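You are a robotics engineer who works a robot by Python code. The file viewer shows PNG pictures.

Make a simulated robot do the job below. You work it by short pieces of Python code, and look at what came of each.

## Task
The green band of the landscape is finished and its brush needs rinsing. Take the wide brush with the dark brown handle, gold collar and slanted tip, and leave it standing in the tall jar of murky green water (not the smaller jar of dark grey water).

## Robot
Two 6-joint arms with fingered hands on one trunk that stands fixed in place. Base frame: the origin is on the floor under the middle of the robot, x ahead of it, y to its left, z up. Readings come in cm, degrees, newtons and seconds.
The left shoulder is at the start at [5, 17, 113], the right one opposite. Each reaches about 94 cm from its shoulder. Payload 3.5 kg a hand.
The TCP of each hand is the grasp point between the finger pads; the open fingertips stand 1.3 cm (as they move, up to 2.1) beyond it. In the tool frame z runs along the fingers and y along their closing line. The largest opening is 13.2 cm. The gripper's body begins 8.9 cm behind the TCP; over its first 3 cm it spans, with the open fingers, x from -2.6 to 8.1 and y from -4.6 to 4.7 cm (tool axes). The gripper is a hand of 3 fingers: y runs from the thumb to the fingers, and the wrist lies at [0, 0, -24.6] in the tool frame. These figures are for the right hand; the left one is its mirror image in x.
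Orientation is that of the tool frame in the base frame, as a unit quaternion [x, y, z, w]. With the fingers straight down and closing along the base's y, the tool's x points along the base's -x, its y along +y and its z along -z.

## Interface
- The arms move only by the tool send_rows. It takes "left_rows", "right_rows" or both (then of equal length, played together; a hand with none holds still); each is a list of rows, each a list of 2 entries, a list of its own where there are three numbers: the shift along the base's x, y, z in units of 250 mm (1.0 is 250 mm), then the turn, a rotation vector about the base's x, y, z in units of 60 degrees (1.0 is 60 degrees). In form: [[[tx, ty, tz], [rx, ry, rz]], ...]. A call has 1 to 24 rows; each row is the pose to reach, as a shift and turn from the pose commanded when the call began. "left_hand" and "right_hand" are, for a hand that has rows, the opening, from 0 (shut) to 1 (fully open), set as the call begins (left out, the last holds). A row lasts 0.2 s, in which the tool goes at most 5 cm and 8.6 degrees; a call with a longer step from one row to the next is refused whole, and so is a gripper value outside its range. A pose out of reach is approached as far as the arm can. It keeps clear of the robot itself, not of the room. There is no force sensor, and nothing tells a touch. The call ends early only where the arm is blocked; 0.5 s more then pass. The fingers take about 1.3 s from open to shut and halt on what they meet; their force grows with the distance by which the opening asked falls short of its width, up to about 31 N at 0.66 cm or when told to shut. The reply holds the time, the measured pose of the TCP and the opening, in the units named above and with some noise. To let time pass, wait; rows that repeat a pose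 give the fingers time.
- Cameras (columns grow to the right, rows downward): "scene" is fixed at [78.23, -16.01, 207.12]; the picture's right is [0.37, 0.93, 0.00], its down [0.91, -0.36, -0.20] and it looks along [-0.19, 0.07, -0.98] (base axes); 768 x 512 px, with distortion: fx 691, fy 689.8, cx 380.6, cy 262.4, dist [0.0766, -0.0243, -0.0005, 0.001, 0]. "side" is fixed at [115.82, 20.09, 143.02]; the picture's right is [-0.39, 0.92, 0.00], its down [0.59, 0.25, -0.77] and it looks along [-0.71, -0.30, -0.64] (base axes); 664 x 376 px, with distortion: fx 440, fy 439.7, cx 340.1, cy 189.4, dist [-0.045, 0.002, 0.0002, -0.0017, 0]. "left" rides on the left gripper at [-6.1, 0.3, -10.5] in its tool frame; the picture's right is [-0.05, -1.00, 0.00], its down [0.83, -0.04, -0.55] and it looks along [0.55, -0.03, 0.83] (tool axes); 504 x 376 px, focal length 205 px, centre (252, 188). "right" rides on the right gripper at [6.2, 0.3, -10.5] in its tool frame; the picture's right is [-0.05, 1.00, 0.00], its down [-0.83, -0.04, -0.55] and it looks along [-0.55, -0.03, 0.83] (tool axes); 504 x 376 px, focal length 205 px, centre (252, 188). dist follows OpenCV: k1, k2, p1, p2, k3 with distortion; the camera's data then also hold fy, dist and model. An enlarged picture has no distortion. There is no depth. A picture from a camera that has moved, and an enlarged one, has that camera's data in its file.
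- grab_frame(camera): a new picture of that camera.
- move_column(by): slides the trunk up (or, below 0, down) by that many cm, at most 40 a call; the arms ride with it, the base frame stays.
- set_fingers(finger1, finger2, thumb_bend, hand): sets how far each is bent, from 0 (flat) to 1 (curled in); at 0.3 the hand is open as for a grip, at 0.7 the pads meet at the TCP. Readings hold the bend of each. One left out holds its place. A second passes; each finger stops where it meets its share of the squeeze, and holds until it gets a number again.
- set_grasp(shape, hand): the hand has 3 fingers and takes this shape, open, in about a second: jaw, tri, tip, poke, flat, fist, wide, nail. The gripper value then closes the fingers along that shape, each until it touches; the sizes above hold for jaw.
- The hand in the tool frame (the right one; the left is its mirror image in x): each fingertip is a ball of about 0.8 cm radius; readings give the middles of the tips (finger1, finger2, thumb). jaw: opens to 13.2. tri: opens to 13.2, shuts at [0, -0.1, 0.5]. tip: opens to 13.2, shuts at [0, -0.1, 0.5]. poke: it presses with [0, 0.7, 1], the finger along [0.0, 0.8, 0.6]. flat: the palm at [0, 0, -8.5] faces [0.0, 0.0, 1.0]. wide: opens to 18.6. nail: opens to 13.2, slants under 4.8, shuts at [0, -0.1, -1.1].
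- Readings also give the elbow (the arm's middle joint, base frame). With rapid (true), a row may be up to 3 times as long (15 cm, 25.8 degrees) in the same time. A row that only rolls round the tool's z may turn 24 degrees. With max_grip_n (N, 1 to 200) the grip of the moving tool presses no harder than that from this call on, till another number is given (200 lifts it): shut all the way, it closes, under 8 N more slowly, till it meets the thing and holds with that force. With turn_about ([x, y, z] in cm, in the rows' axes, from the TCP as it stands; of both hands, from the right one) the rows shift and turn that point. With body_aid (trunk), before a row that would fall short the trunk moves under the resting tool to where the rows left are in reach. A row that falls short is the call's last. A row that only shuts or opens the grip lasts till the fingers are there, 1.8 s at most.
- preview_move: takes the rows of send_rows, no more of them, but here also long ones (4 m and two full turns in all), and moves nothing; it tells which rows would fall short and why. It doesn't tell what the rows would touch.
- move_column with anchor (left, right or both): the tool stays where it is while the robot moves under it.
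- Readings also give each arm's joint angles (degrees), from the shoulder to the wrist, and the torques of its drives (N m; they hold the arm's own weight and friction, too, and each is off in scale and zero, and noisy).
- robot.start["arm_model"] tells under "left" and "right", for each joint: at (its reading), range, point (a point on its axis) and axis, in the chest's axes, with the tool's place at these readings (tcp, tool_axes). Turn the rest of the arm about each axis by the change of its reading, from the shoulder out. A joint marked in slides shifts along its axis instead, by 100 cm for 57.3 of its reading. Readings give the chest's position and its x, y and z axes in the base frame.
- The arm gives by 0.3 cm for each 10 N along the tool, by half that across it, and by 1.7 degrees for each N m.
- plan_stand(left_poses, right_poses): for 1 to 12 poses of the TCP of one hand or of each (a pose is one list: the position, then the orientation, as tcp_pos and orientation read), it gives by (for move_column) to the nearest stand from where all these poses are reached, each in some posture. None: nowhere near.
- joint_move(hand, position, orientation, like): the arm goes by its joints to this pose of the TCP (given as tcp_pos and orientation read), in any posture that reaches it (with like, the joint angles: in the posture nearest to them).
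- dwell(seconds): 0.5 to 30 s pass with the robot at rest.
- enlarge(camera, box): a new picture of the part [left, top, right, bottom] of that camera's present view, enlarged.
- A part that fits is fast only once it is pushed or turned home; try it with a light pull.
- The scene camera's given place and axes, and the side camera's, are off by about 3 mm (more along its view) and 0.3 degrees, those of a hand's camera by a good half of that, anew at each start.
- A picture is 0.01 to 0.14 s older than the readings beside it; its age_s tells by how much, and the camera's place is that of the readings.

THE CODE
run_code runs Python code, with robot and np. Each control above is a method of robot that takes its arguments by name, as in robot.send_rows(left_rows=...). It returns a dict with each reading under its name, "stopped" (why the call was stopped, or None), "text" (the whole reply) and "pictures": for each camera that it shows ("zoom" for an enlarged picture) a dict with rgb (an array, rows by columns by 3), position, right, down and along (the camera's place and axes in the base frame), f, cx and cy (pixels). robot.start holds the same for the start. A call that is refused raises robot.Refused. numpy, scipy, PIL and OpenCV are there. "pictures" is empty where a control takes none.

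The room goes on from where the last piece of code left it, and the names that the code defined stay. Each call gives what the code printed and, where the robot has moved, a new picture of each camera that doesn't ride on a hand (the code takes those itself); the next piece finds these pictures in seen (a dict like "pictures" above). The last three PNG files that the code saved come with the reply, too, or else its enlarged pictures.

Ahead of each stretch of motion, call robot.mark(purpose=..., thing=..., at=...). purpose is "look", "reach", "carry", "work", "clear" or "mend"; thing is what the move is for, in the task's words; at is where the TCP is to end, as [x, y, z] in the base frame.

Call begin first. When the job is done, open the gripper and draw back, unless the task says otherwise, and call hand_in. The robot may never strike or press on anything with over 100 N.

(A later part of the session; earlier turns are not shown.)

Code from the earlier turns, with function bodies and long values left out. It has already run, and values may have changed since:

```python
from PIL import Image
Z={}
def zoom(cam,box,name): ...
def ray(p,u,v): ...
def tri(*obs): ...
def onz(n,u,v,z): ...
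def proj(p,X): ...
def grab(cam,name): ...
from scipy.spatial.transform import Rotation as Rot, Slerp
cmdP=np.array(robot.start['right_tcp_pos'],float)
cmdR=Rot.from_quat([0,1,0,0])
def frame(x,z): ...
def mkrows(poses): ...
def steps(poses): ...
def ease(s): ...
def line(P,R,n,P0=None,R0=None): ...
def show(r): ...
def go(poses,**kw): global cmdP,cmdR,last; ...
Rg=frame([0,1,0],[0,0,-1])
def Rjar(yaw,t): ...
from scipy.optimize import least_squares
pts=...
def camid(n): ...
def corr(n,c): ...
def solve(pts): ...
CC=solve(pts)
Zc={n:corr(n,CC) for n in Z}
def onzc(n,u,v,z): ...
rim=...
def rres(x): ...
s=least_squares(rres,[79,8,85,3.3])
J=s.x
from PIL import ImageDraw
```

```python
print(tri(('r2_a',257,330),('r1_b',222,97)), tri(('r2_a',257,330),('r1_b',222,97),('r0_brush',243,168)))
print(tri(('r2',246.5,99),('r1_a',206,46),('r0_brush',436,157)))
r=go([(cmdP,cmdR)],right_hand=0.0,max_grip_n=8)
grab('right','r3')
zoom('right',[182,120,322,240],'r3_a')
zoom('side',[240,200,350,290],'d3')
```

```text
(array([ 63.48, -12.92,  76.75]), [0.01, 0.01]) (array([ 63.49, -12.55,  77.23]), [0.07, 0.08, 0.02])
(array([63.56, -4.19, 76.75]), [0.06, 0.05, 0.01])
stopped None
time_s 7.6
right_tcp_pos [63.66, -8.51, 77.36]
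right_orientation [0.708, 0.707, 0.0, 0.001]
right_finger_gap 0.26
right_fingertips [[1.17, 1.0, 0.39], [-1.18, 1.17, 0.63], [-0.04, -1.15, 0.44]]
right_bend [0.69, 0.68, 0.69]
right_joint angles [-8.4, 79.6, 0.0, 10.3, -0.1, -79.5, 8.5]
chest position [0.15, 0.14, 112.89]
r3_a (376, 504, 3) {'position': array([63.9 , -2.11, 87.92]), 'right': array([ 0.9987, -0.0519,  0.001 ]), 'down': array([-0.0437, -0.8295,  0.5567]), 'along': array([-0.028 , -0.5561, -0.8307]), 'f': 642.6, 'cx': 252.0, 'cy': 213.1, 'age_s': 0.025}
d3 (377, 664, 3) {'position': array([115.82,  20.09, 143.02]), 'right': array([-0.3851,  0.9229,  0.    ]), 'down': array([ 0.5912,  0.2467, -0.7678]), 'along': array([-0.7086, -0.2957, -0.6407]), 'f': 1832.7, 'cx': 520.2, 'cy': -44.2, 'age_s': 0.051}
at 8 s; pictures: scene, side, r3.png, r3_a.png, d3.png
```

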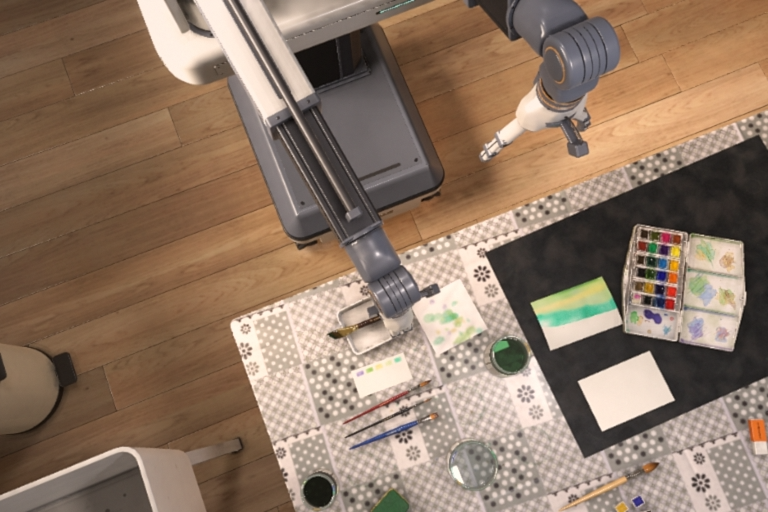

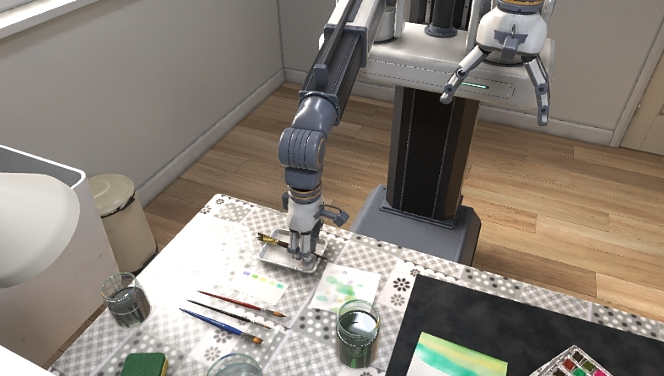

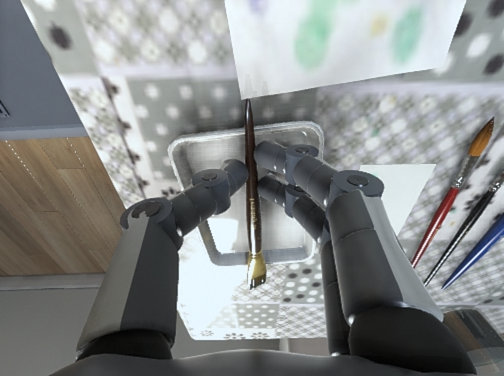

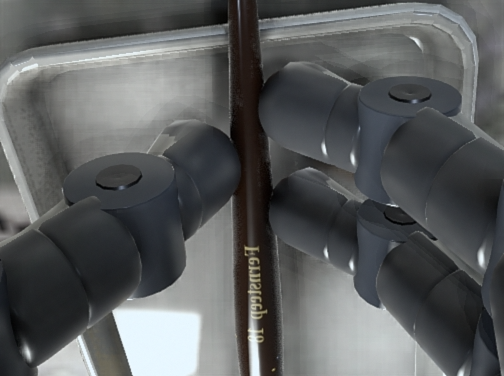

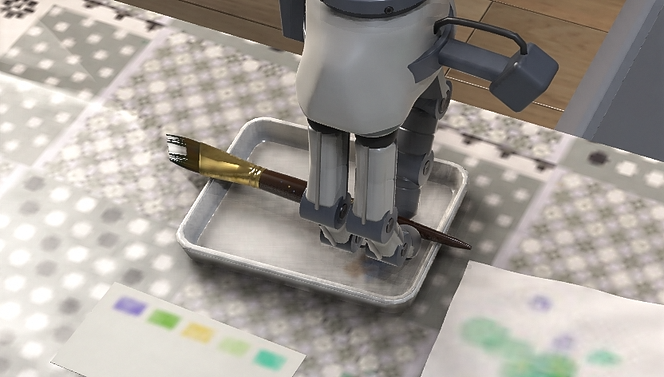

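```python
robot.mark(purpose='carry',thing='wide brush into the tall jar of murky green water',at=[79.8,8.8,88.5])
r=go(line(cmdP+[0,0,6],Rg,5))
grab('right','r4')
zoom('right',[182,80,322,310],'r4_a')
zoom('side',[240,180,350,280],'d4')
```

```text
stopped None
time_s 9.0
right_tcp_pos [63.45, -8.39, 83.24]
right_orientation [0.708, 0.707, 0.0, 0.001]
right_finger_gap 0.38
right_fingertips [[1.22, 0.92, 0.54], [-1.19, 0.95, 0.46], [0.04, -0.97, 0.43]]
right_bend [0.7, 0.69, 0.69]
right_joint angles [-8.5, 85.3, 0.0, 9.9, -0.1, -85.2, 8.5]
chest position [0.16, 0.14, 112.89]
r4_a (376, 504, 3) {'position': array([63.87, -2.13, 93.84]), 'right': array([ 9.986e-01, -5.250e-02,  7.000e-04]), 'down': array([-0.0442, -0.8306,  0.5553]), 'along': array([-0.0286, -0.5545, -0.8317]), 'f': 335.3, 'cx': 252.0, 'cy': 176.6, 'age_s': 0.027}
d4 (377, 664, 3) {'position': array([115.82,  20.09, 143.02]), 'right': array([-0.3851,  0.9229,  0.    ]), 'down': array([ 0.5912,  0.2467, -0.7678]), 'along': array([-0.7086, -0.2957, -0.6407]), 'f': 1651.5, 'cx': 501.7, 'cy': 35.3, 'age_s': 0.019}
at 9 s; pictures: scene, side, r4.png, r4_a.png, d4.png
```

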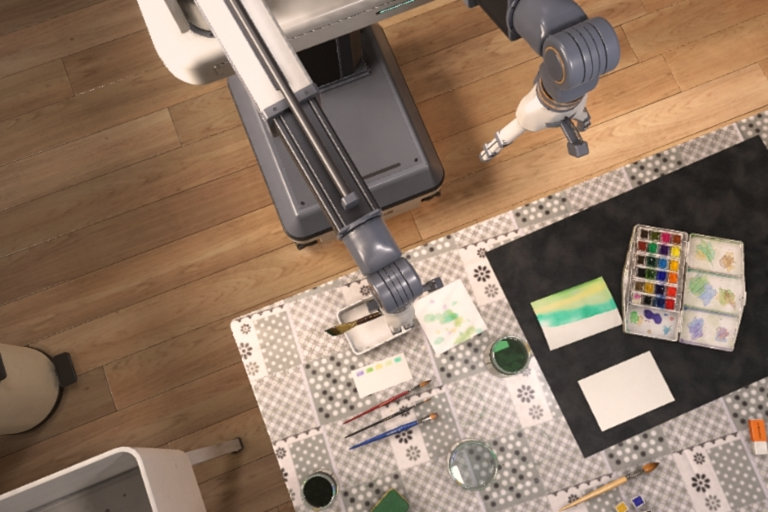

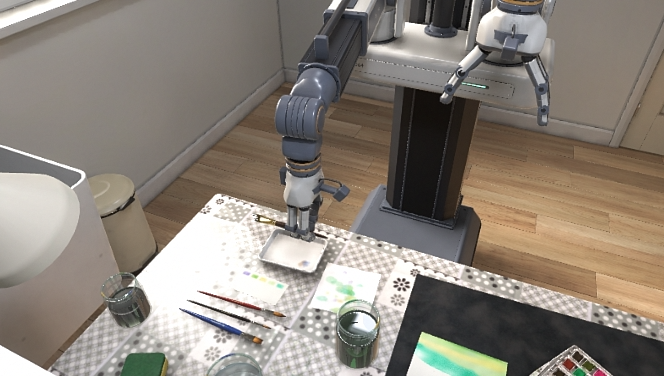

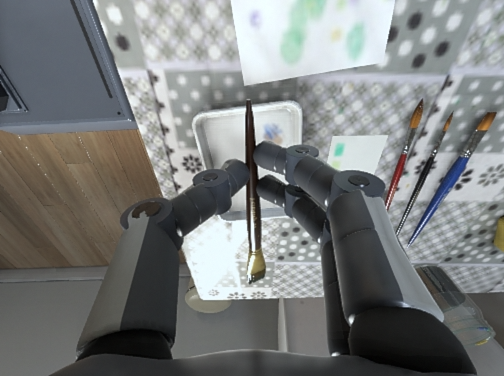

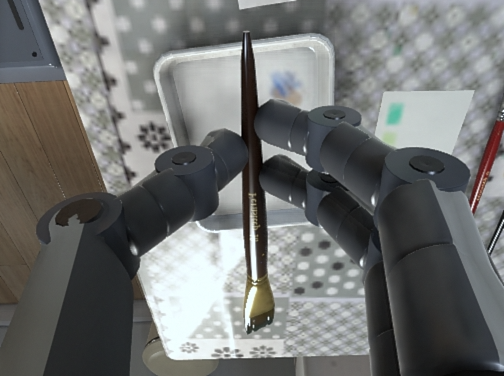

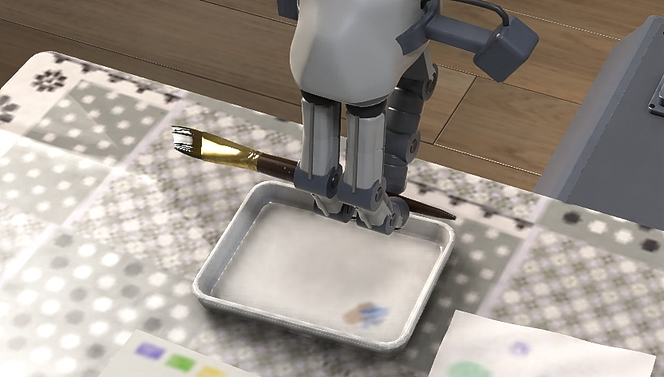

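```python
def tric(*obs):
    A=np.zeros((3,3));b=np.zeros(3);R=[]
    for n,u,v in obs:
        o,d=ray(corr(n,CC),u,v);M=np.eye(3)-np.outer(d,d);A+=M;b+=M@o;R.append((o,M))
    x=np.linalg.solve(A,b)
    return x.round(2),[round(float(np.linalg.norm(M@(x-o))),2) for o,M in R]
P=np.array([63.55,-8.45,83.28])
for nm,obs in [('tip',[('r4_a',247,334),('d4',171,126)]),('end',[('r4_a',247,32),('d4',456,217)]),('short',[('r4_a',272,323),('d4',174,149)])]:
    X,e=tric(*obs);print(nm,X,e,cmdR.inv().apply(X-P).round(2))
Jc=np.array([79.0,7.75,84.9]);yaw=55;u=np.array([np.cos(np.radians(yaw)),np.sin(np.radians(yaw)),0])
tipT=np.array([-12.7,0,1.2])
Rj=Rjar(yaw,22)
above=Jc+0.3*u+[0,0,3.0]-Rj.apply(tipT);print(above)
n=20;sl=Slerp([0,1],Rot.concatenate([cmdR,Rj]));ps=[]
c1=cmdP+[1,1,12];c2=above+[-4,-5,2]
for i in range(1,n+1):
    s=ease(i/n);Pp=(1-s)**3*cmdP+3*(1-s)**2*s*c1+3*(1-s)*s*s*c2+s**3*above
    ps.append((Pp,sl(s)));print(Pp.round(1),(Pp+sl(s).apply(tipT)).round(1),(Pp+sl(s).apply([0,0,-24.6])).round(1))
print(steps(ps));print(robot.preview_move(right_rows=mkrows(ps))['text'])
```

```text
tip [ 62.54 -21.49  82.02] [0.06, 0.06] [-13.04  -1.01   1.26]
end [63.56 -4.17 82.75] [0.04, 0.04] [4.28 0.01 0.53]
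short [ 64.08 -20.36  82.07] [0.05, 0.05] [-11.91   0.53   1.21]
[ 81.262692    10.98145906 100.12476287]
[63.6 -8.4 83.6] [ 63.6 -21.1  82.3] [ 63.6  -8.6 108.2]
[63.7 -8.3 84.3] [ 63.6 -21.   82.7] [ 63.5  -9.1 108.9]
[63.9 -8.1 85.4] [ 63.6 -20.7  83.3] [ 63.4  -9.8 110. ]
[64.3 -7.8 86.9] [ 63.7 -20.2  84.2] [ 63.3 -10.7 111.3]
[64.9 -7.2 88.5] [ 63.9 -19.4  85.1] [ 63.3 -11.5 112.7]
[65.7 -6.3 90.3] [ 64.5 -18.2  86. ] [ 63.4 -12.2 114.1]
[66.8 -5.1 92.1] [ 65.3 -16.6  86.9] [ 63.7 -12.7 115.3]
[68.1 -3.7 93.9] [ 66.3 -14.7  87.7] [ 64.2 -13.  116.3]
[69.7 -2.  95.5] [ 67.6 -12.4  88.4] [ 64.7 -13.  117. ]
[71.3 -0.2 97. ] [69.1 -9.9 88.9] [ 65.4 -12.8 117.3]
[73.   1.6 98.2] [70.7 -7.2 89.3] [ 66.  -12.3 117.2]
[74.7  3.5 99.1] [72.2 -4.5 89.4] [ 66.6 -11.7 116.7]
[76.3  5.2 99.8] [73.8 -1.8 89.4] [ 67.2 -11.  115.9]
[ 77.7   6.8 100.2] [75.2  0.6 89.3] [ 67.6 -10.3 114.8]
[ 78.8   8.1 100.4] [76.4  2.8 89.1] [ 67.9  -9.6 113.6]
[ 79.8   9.2 100.5] [77.4  4.6 88.8] [ 68.1  -8.9 112.3]
[ 80.4  10.  100.4] [78.2  6.1 88.5] [ 68.2  -8.4 111.2]
[ 80.9  10.5 100.3] [78.7  7.1 88.2] [ 68.2  -8.  110.2]
[ 81.2  10.9 100.2] [79.1  7.8 88. ] [ 68.2  -7.8 109.6]
[ 81.3  11.  100.1] [79.2  8.  87.9] [ 68.2  -7.7 109.3]
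(np.float64(2.84405556879027), np.float64(5.643938229825651))
every row is in reach
right fingertips at the last pose, as now bent (base frame): [[82.4, 11.2, 101.0], [82.0, 10.4, 98.8], [80.5, 11.9, 100.0]]
at 9 s; pictures: scene, side
```

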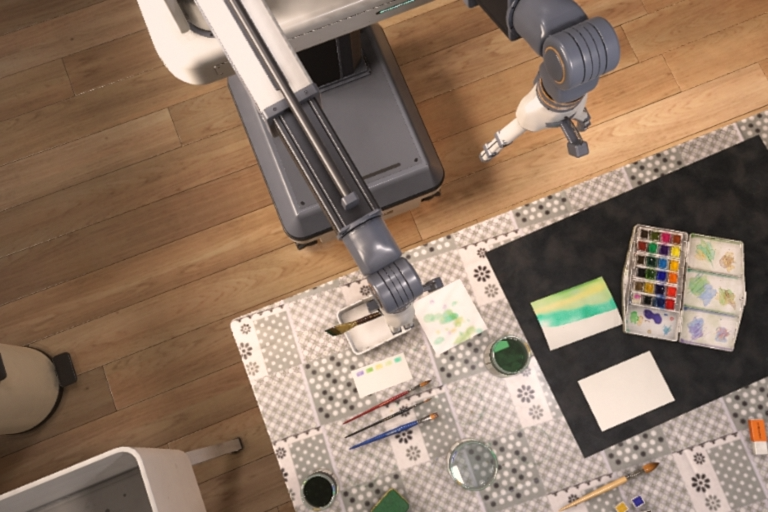

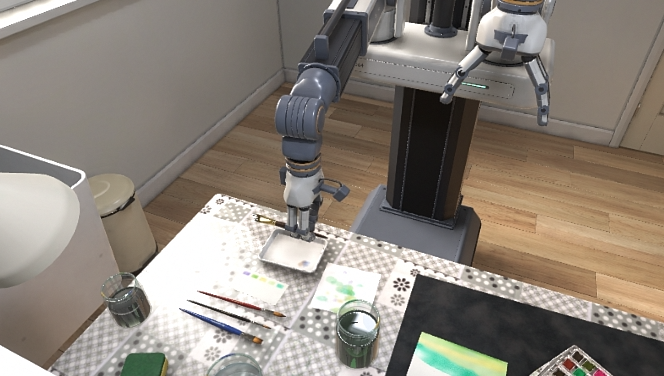

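```python
r=go(ps)
grab('right','r5')
zoom('right',[182,80,322,310],'r5_a')
zoom('side',[295,215,425,376],'d5')
```

```text
stopped None
time_s 13.5
right_tcp_pos [81.25, 10.96, 100.08]
right_orientation [0.736, 0.38, 0.497, -0.258]
right_finger_gap 0.34
right_fingertips [[1.22, 0.92, 0.54], [-1.19, 0.95, 0.46], [0.04, -0.97, 0.43]]
right_bend [0.69, 0.69, 0.69]
right_joint angles [-8.4, 86.7, 0.0, 12.4, 63.5, -48.6, 15.8]
chest position [0.17, 0.14, 112.89]
r5_a (376, 504, 3) {'position': array([ 77.2 ,   4.6 , 109.57]), 'right': array([ 0.8039, -0.5924, -0.0518]), 'down': array([-0.513 , -0.647 , -0.5641]), 'along': array([ 0.3007,  0.48  , -0.8241]), 'f': 335.3, 'cx': 252.0, 'cy': 176.6, 'age_s': 0.024}
d5 (377, 664, 3) {'position': array([115.82,  20.09, 143.02]), 'right': array([-0.3851,  0.9229,  0.    ]), 'down': array([ 0.5912,  0.2467, -0.7678]), 'along': array([-0.7086, -0.2957, -0.6407]), 'f': 1016.5, 'cx': 285.0, 'cy': -59.3, 'age_s': 0.05}
at 13 s; pictures: scene, side, r5.png, r5_a.png, d5.png
```

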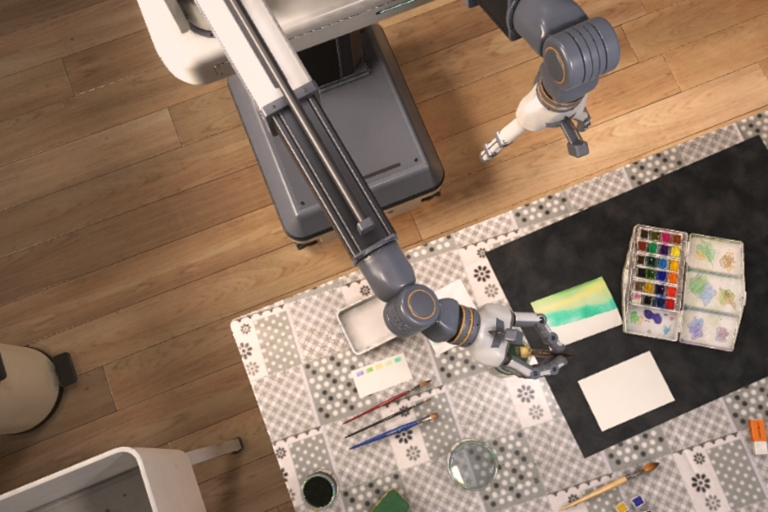

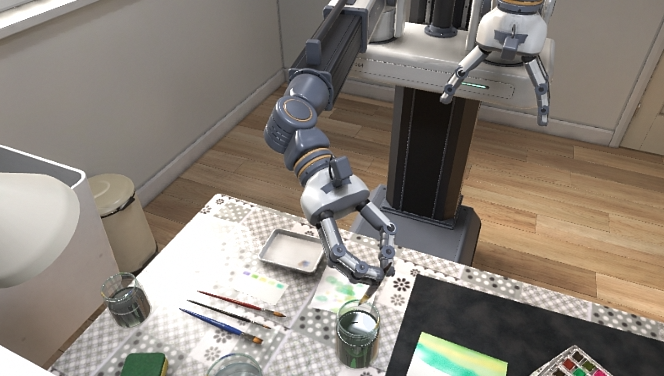

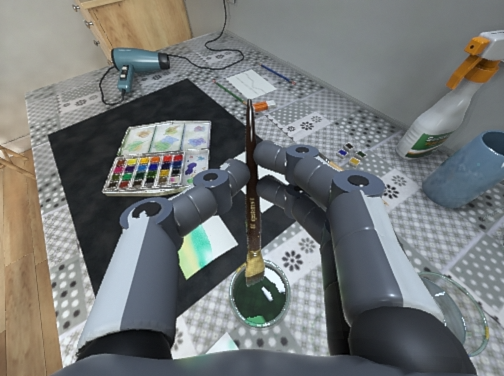

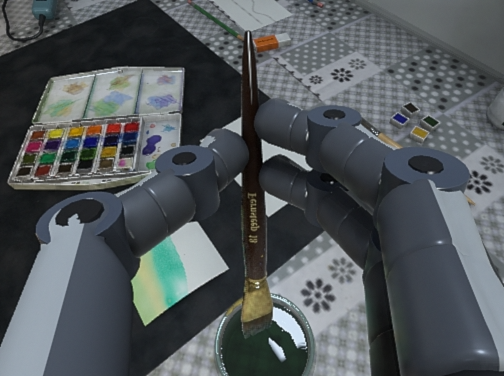

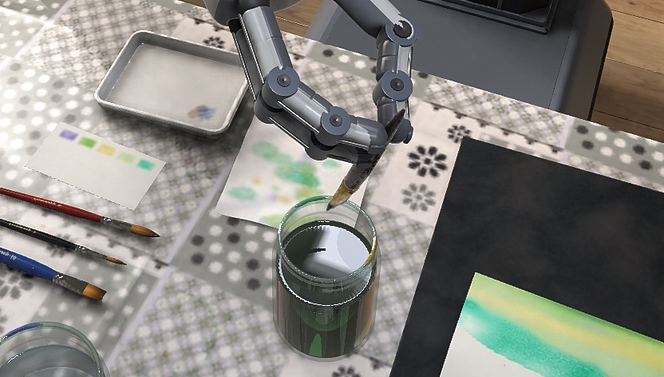

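```python
zoom('right',[205,245,315,335],'r5_b')
zoom('side',[325,270,405,350],'d5_b')
Pm=np.array(last['right_tcp_pos'])
for n in ['r5_b','d5_b']:
    p=corr(n,CC);im=Image.fromarray(Z[n]['rgb']).copy();dr=ImageDraw.Draw(im)
    for a in np.linspace(0,2*np.pi,50):
        uu,v=proj(p,[Jc[0]+3.3*np.cos(a),Jc[1]+3.3*np.sin(a),Jc[2]]);dr.ellipse([uu-1,v-1,uu+1,v+1],fill='red')
    for T in [[-13.04,-1.01,1.26],[-11.91,.53,1.21]]:
        uu,v=proj(p,Pm+cmdR.apply(T));dr.ellipse([uu-2,v-2,uu+2,v+2],fill='magenta')
    im.save('ov_'+n+'.png')
```

```text
r5_b (376, 504, 3) {'position': array([ 77.2 ,   4.6 , 109.57]), 'right': array([ 0.8039, -0.5924, -0.0518]), 'down': array([-0.513 , -0.647 , -0.5641]), 'along': array([ 0.3007,  0.48  , -0.8241]), 'f': 856.8, 'cx': 218.6, 'cy': -238.1, 'age_s': 0.024}
d5_b (377, 664, 3) {'position': array([115.82,  20.09, 143.02]), 'right': array([-0.3851,  0.9229,  0.    ]), 'down': array([ 0.5912,  0.2467, -0.7678]), 'along': array([-0.7086, -0.2957, -0.6407]), 'f': 2043.6, 'cx': 214.9, 'cy': -375.2, 'age_s': 0.05}
at 13 s; pictures: d5_b.png, ov_r5_b.png, ov_d5_b.png
```

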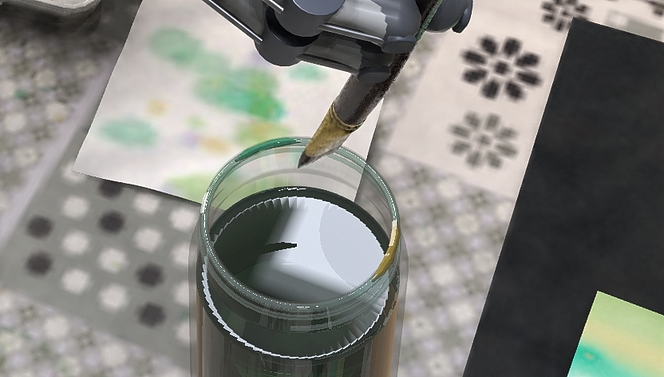

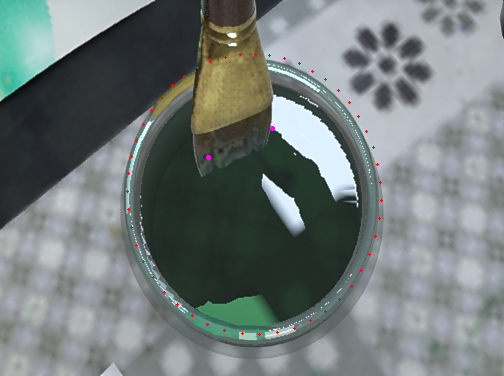

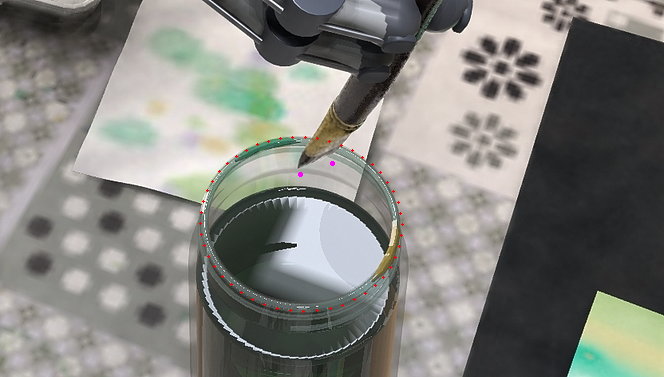

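```python
X,e=tric(('r5_b',203,177),('d5_b',299,168));tT=cmdR.inv().apply(X-Pm);print(X,e,tT.round(2))
Jc=Jc-0.1*u
mid=np.array([tT[0],0,tT[2]])
goal=np.array([Jc[0],Jc[1],75.9])-1.6*u-cmdR.apply(mid);print(goal)
ps=line(goal,cmdR,10)
for Pp,R in ps:
    t=Pp+R.apply(mid);h=Pp+R.apply([0,0,.55]);k=(84.9-t[2])/(h[2]-t[2])
    print(t.round(1),'offset at rim',((t+k*(h-t)-Jc)@u).round(2))
assert 87.8<goal[2]<89.3
r=go(ps)
grab('right','r6')
zoom('right',[172,100,342,330],'r6_a')
zoom('side',[305,260,425,376],'d6')
```

```text
[78.2   7.85 86.98] [0.51, 0.51] [-13.76  -0.71   0.92]
[80.48956136  9.87731409 89.        ]
[78.8  7.4 86.7] offset at rim -0.97
[78.7  7.3 85.9] offset at rim -0.75
[78.6  7.2 84.6] offset at rim -0.44
[78.5  7.1 83.1] offset at rim -0.06
[78.4  6.9 81.5] offset at rim 0.36
[78.3  6.7 79.8] offset at rim 0.77
[78.2  6.6 78.3] offset at rim 1.15
[78.1  6.5 77.1] offset at rim 1.46
[78.   6.4 76.2] offset at rim 1.68
[78.   6.4 75.9] offset at rim 1.76
stopped None
time_s 15.9
right_tcp_pos [80.29, 9.81, 88.98]
right_orientation [0.737, 0.38, 0.497, -0.257]
right_finger_gap 0.33
right_fingertips [[1.22, 0.92, 0.54], [-1.19, 0.95, 0.46], [0.04, -0.97, 0.43]]
right_bend [0.69, 0.69, 0.69]
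right_joint angles [-7.5, 76.8, 0.0, 12.8, 72.2, -45.7, 2.7]
chest position [0.17, 0.14, 112.89]
r6_a (376, 504, 3) {'position': array([76.51,  3.64, 98.6 ]), 'right': array([ 0.8041, -0.5925, -0.0492]), 'down': array([-0.5121, -0.6483, -0.5635]), 'along': array([ 0.3019,  0.4783, -0.8247]), 'f': 335.3, 'cx': 243.8, 'cy': 143.9, 'age_s': 0.044}
d6 (377, 664, 3) {'position': array([115.82,  20.09, 143.02]), 'right': array([-0.3851,  0.9229,  0.    ]), 'down': array([ 0.5912,  0.2467, -0.7678]), 'along': array([-0.7086, -0.2957, -0.6407]), 'f': 1405.6, 'cx': 250.9, 'cy': -226.1, 'age_s': 0.036}
at 16 s; pictures: scene, side, r6.png, r6_a.png, d6.png
```

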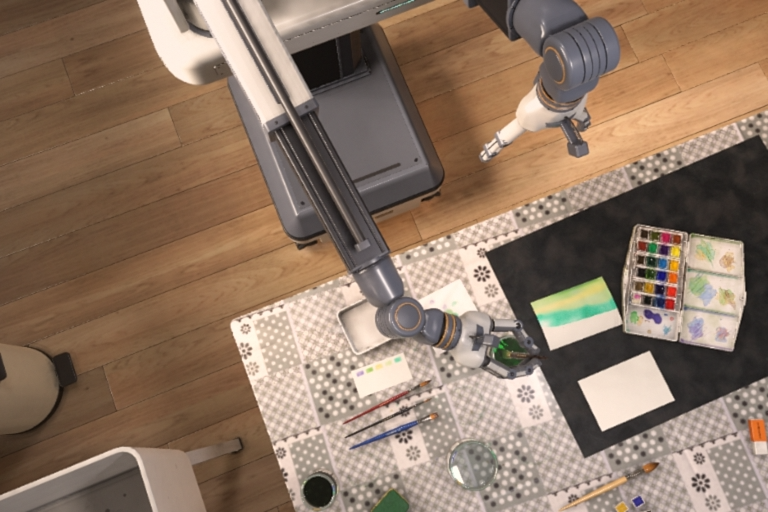

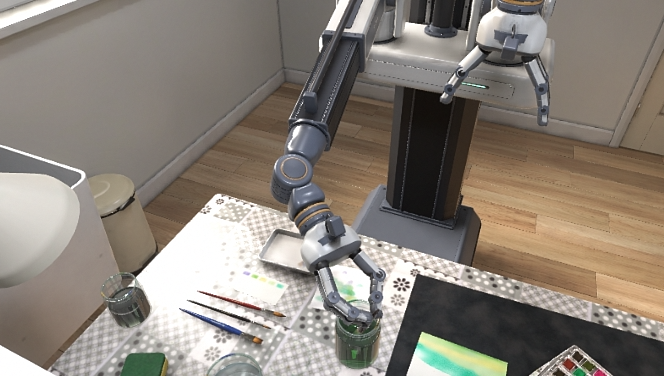

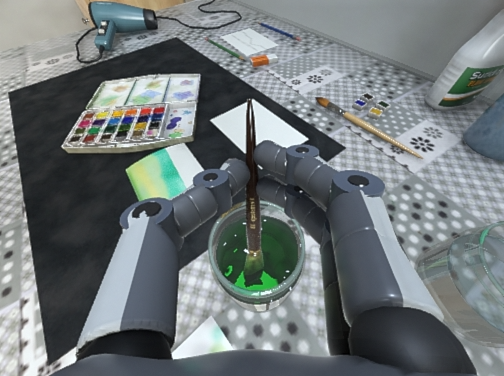

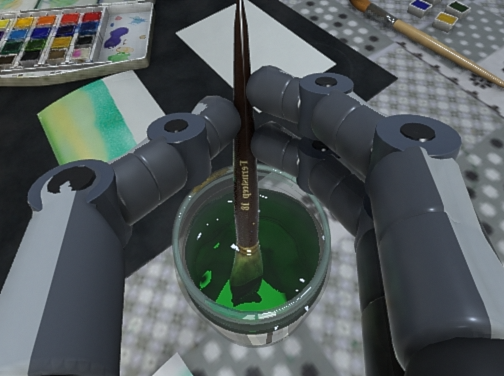

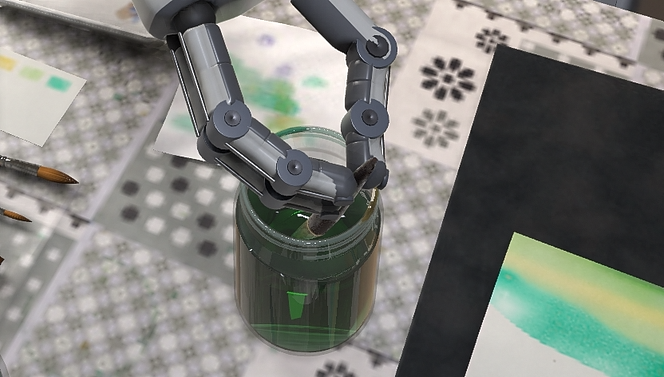

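```python
r=go(line(cmdP+np.array([0.15,0.1,-0.7]),cmdR,2))
robot.mark(purpose='clear',thing='wide brush standing in the jar',at=list(map(float,cmdP+cmdR.apply([0,0,-13])+[0,0,8])))
r=go([(cmdP,cmdR)],right_hand=0.33)
grab('right','r7')
zoom('right',[172,80,342,330],'r7_a')
zoom('side',[305,260,425,376],'d7')
```

```text
stopped None
time_s 16.6
right_tcp_pos [80.4, 9.81, 88.32]
right_orientation [0.736, 0.38, 0.497, -0.258]
right_finger_gap 0.33
right_fingertips [[1.22, 0.92, 0.54], [-1.19, 0.95, 0.46], [0.04, -0.97, 0.43]]
right_bend [0.69, 0.69, 0.69]
right_joint angles [-7.6, 76.2, 0.0, 12.9, 72.8, -45.5, 2.0]
chest position [0.17, 0.14, 112.89]
stopped None
time_s 18.0
right_tcp_pos [80.4, 9.78, 88.33]
right_orientation [0.737, 0.38, 0.497, -0.257]
right_finger_gap 4.24
right_fingertips [[1.24, 2.87, 0.51], [-1.18, 2.93, 0.5], [0.04, -3.11, 0.4]]
right_bend [0.57, 0.57, 0.57]
right_joint angles [-7.5, 76.2, 0.0, 12.9, 72.7, -45.5, 2.1]
chest position [0.17, 0.14, 112.89]
r7_a (376, 504, 3) {'position': array([76.58,  3.75, 97.93]), 'right': array([ 0.8041, -0.5924, -0.0498]), 'down': array([-0.5127, -0.6486, -0.5626]), 'along': array([ 0.3009,  0.4779, -0.8253]), 'f': 308.4, 'cx': 244.5, 'cy': 162.4, 'age_s': 0.046}
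d7 (377, 664, 3) {'position': array([115.82,  20.09, 143.02]), 'right': array([-0.3851,  0.9229,  0.    ]), 'down': array([ 0.5912,  0.2467, -0.7678]), 'along': array([-0.7086, -0.2957, -0.6407]), 'f': 1405.6, 'cx': 250.9, 'cy': -226.1, 'age_s': 0.038}
at 18 s; pictures: scene, side, r7.png, r7_a.png, d7.png
```

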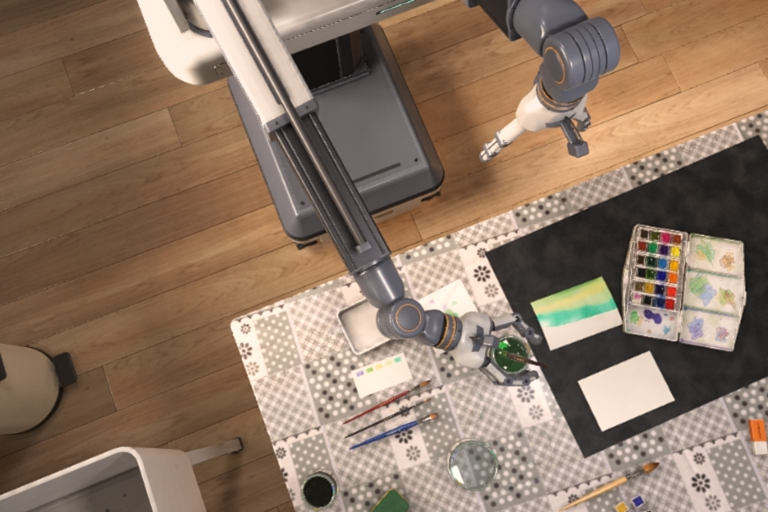

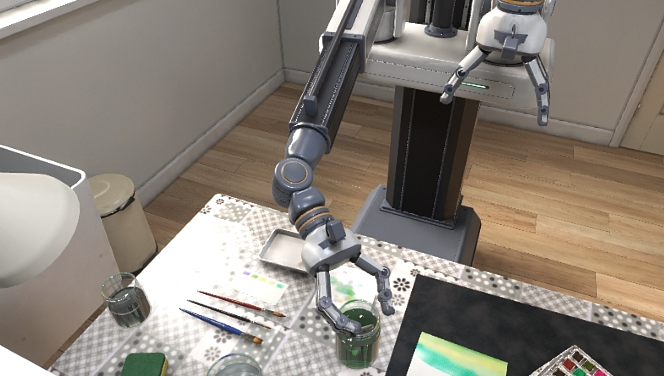

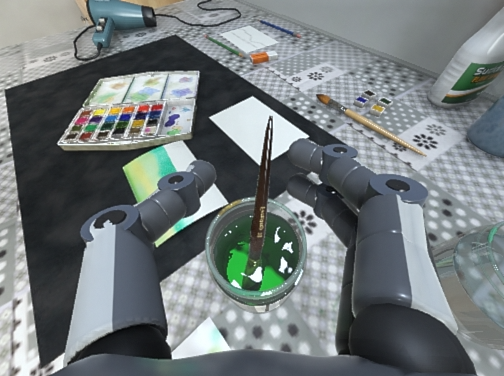

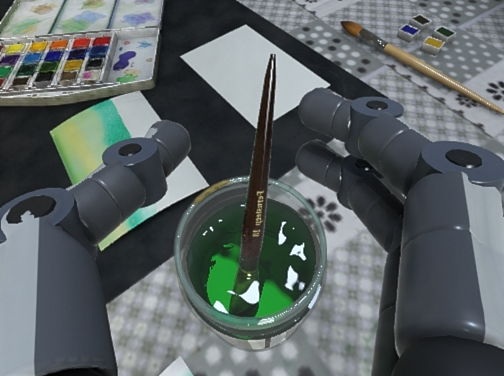

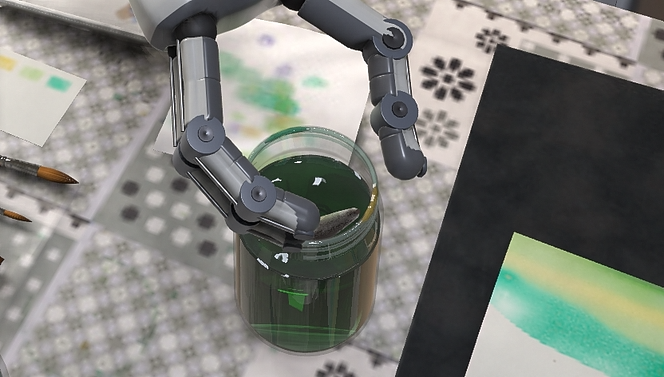

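```python
r=go(line(cmdP+cmdR.apply([0,0,-13])+[0,0,8],cmdR,9),right_hand=1.0)
grab('right','r8')
zoom('scene',[455,310,575,400],'s8')
zoom('side',[305,260,425,376],'d8')
```

```text
stopped None
time_s 20.3
right_tcp_pos [73.81, 0.22, 101.07]
right_orientation [0.736, 0.38, 0.497, -0.258]
right_finger_gap 13.17
right_fingertips [[1.18, 7.49, 0.56], [-1.26, 7.44, 0.44], [-0.04, -7.63, 0.42]]
right_bend [0.3, 0.3, 0.3]
right_joint angles [1.6, 87.4, 0.0, 7.8, 65.7, -57.9, 11.2]
chest position [0.16, 0.13, 112.89]
s8 (512, 768, 3) {'position': array([ 78.23, -16.01, 207.12]), 'right': array([0.3701, 0.929 , 0.    ]), 'down': array([ 0.9102, -0.3626, -0.2   ]), 'along': array([-0.1858,  0.074 , -0.9798]), 'f': 3934.9, 'cx': -376.7, 'cy': -270.1, 'age_s': 0.042}
d8 (377, 664, 3) {'position': array([115.82,  20.09, 143.02]), 'right': array([-0.3851,  0.9229,  0.    ]), 'down': array([ 0.5912,  0.2467, -0.7678]), 'along': array([-0.7086, -0.2957, -0.6407]), 'f': 1405.6, 'cx': 250.9, 'cy': -226.1, 'age_s': 0.024}
at 20 s; pictures: scene, side, r8.png, s8.png, d8.png
```

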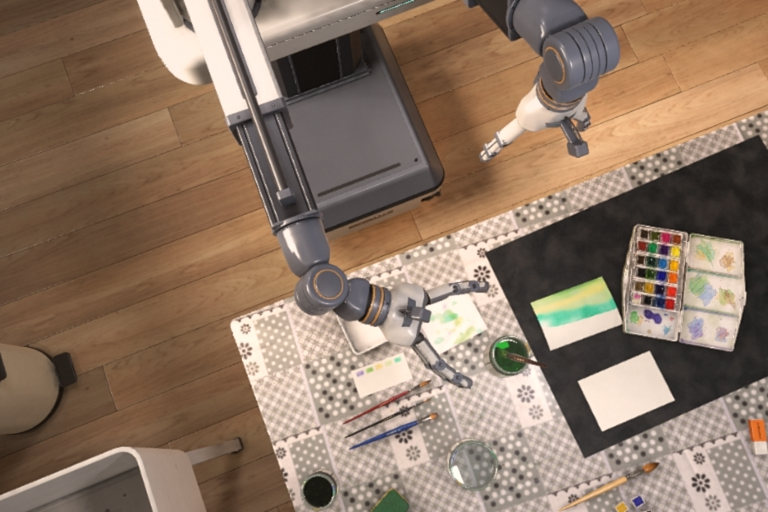

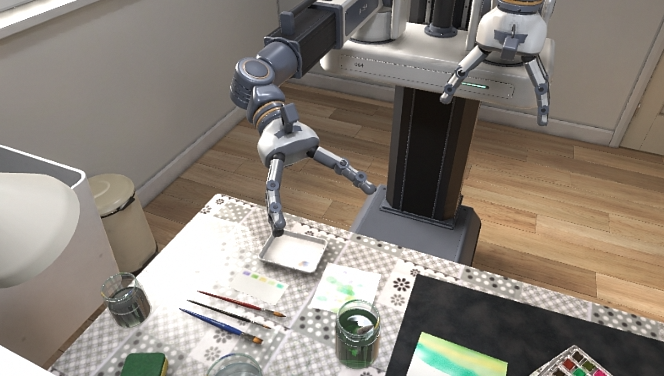

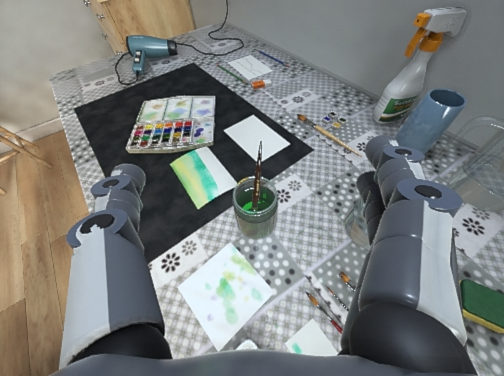

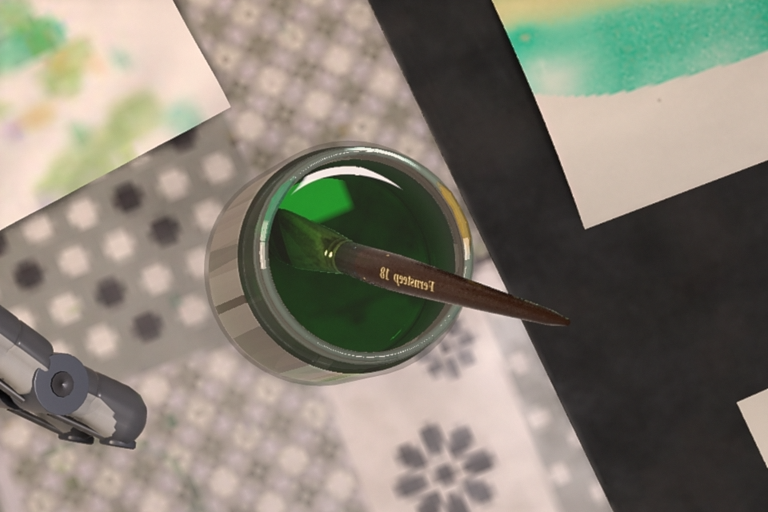

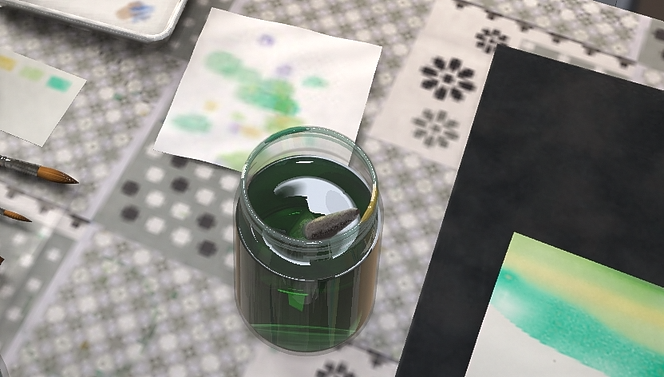

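Request:
hand_in()

```text
Handed in.
```

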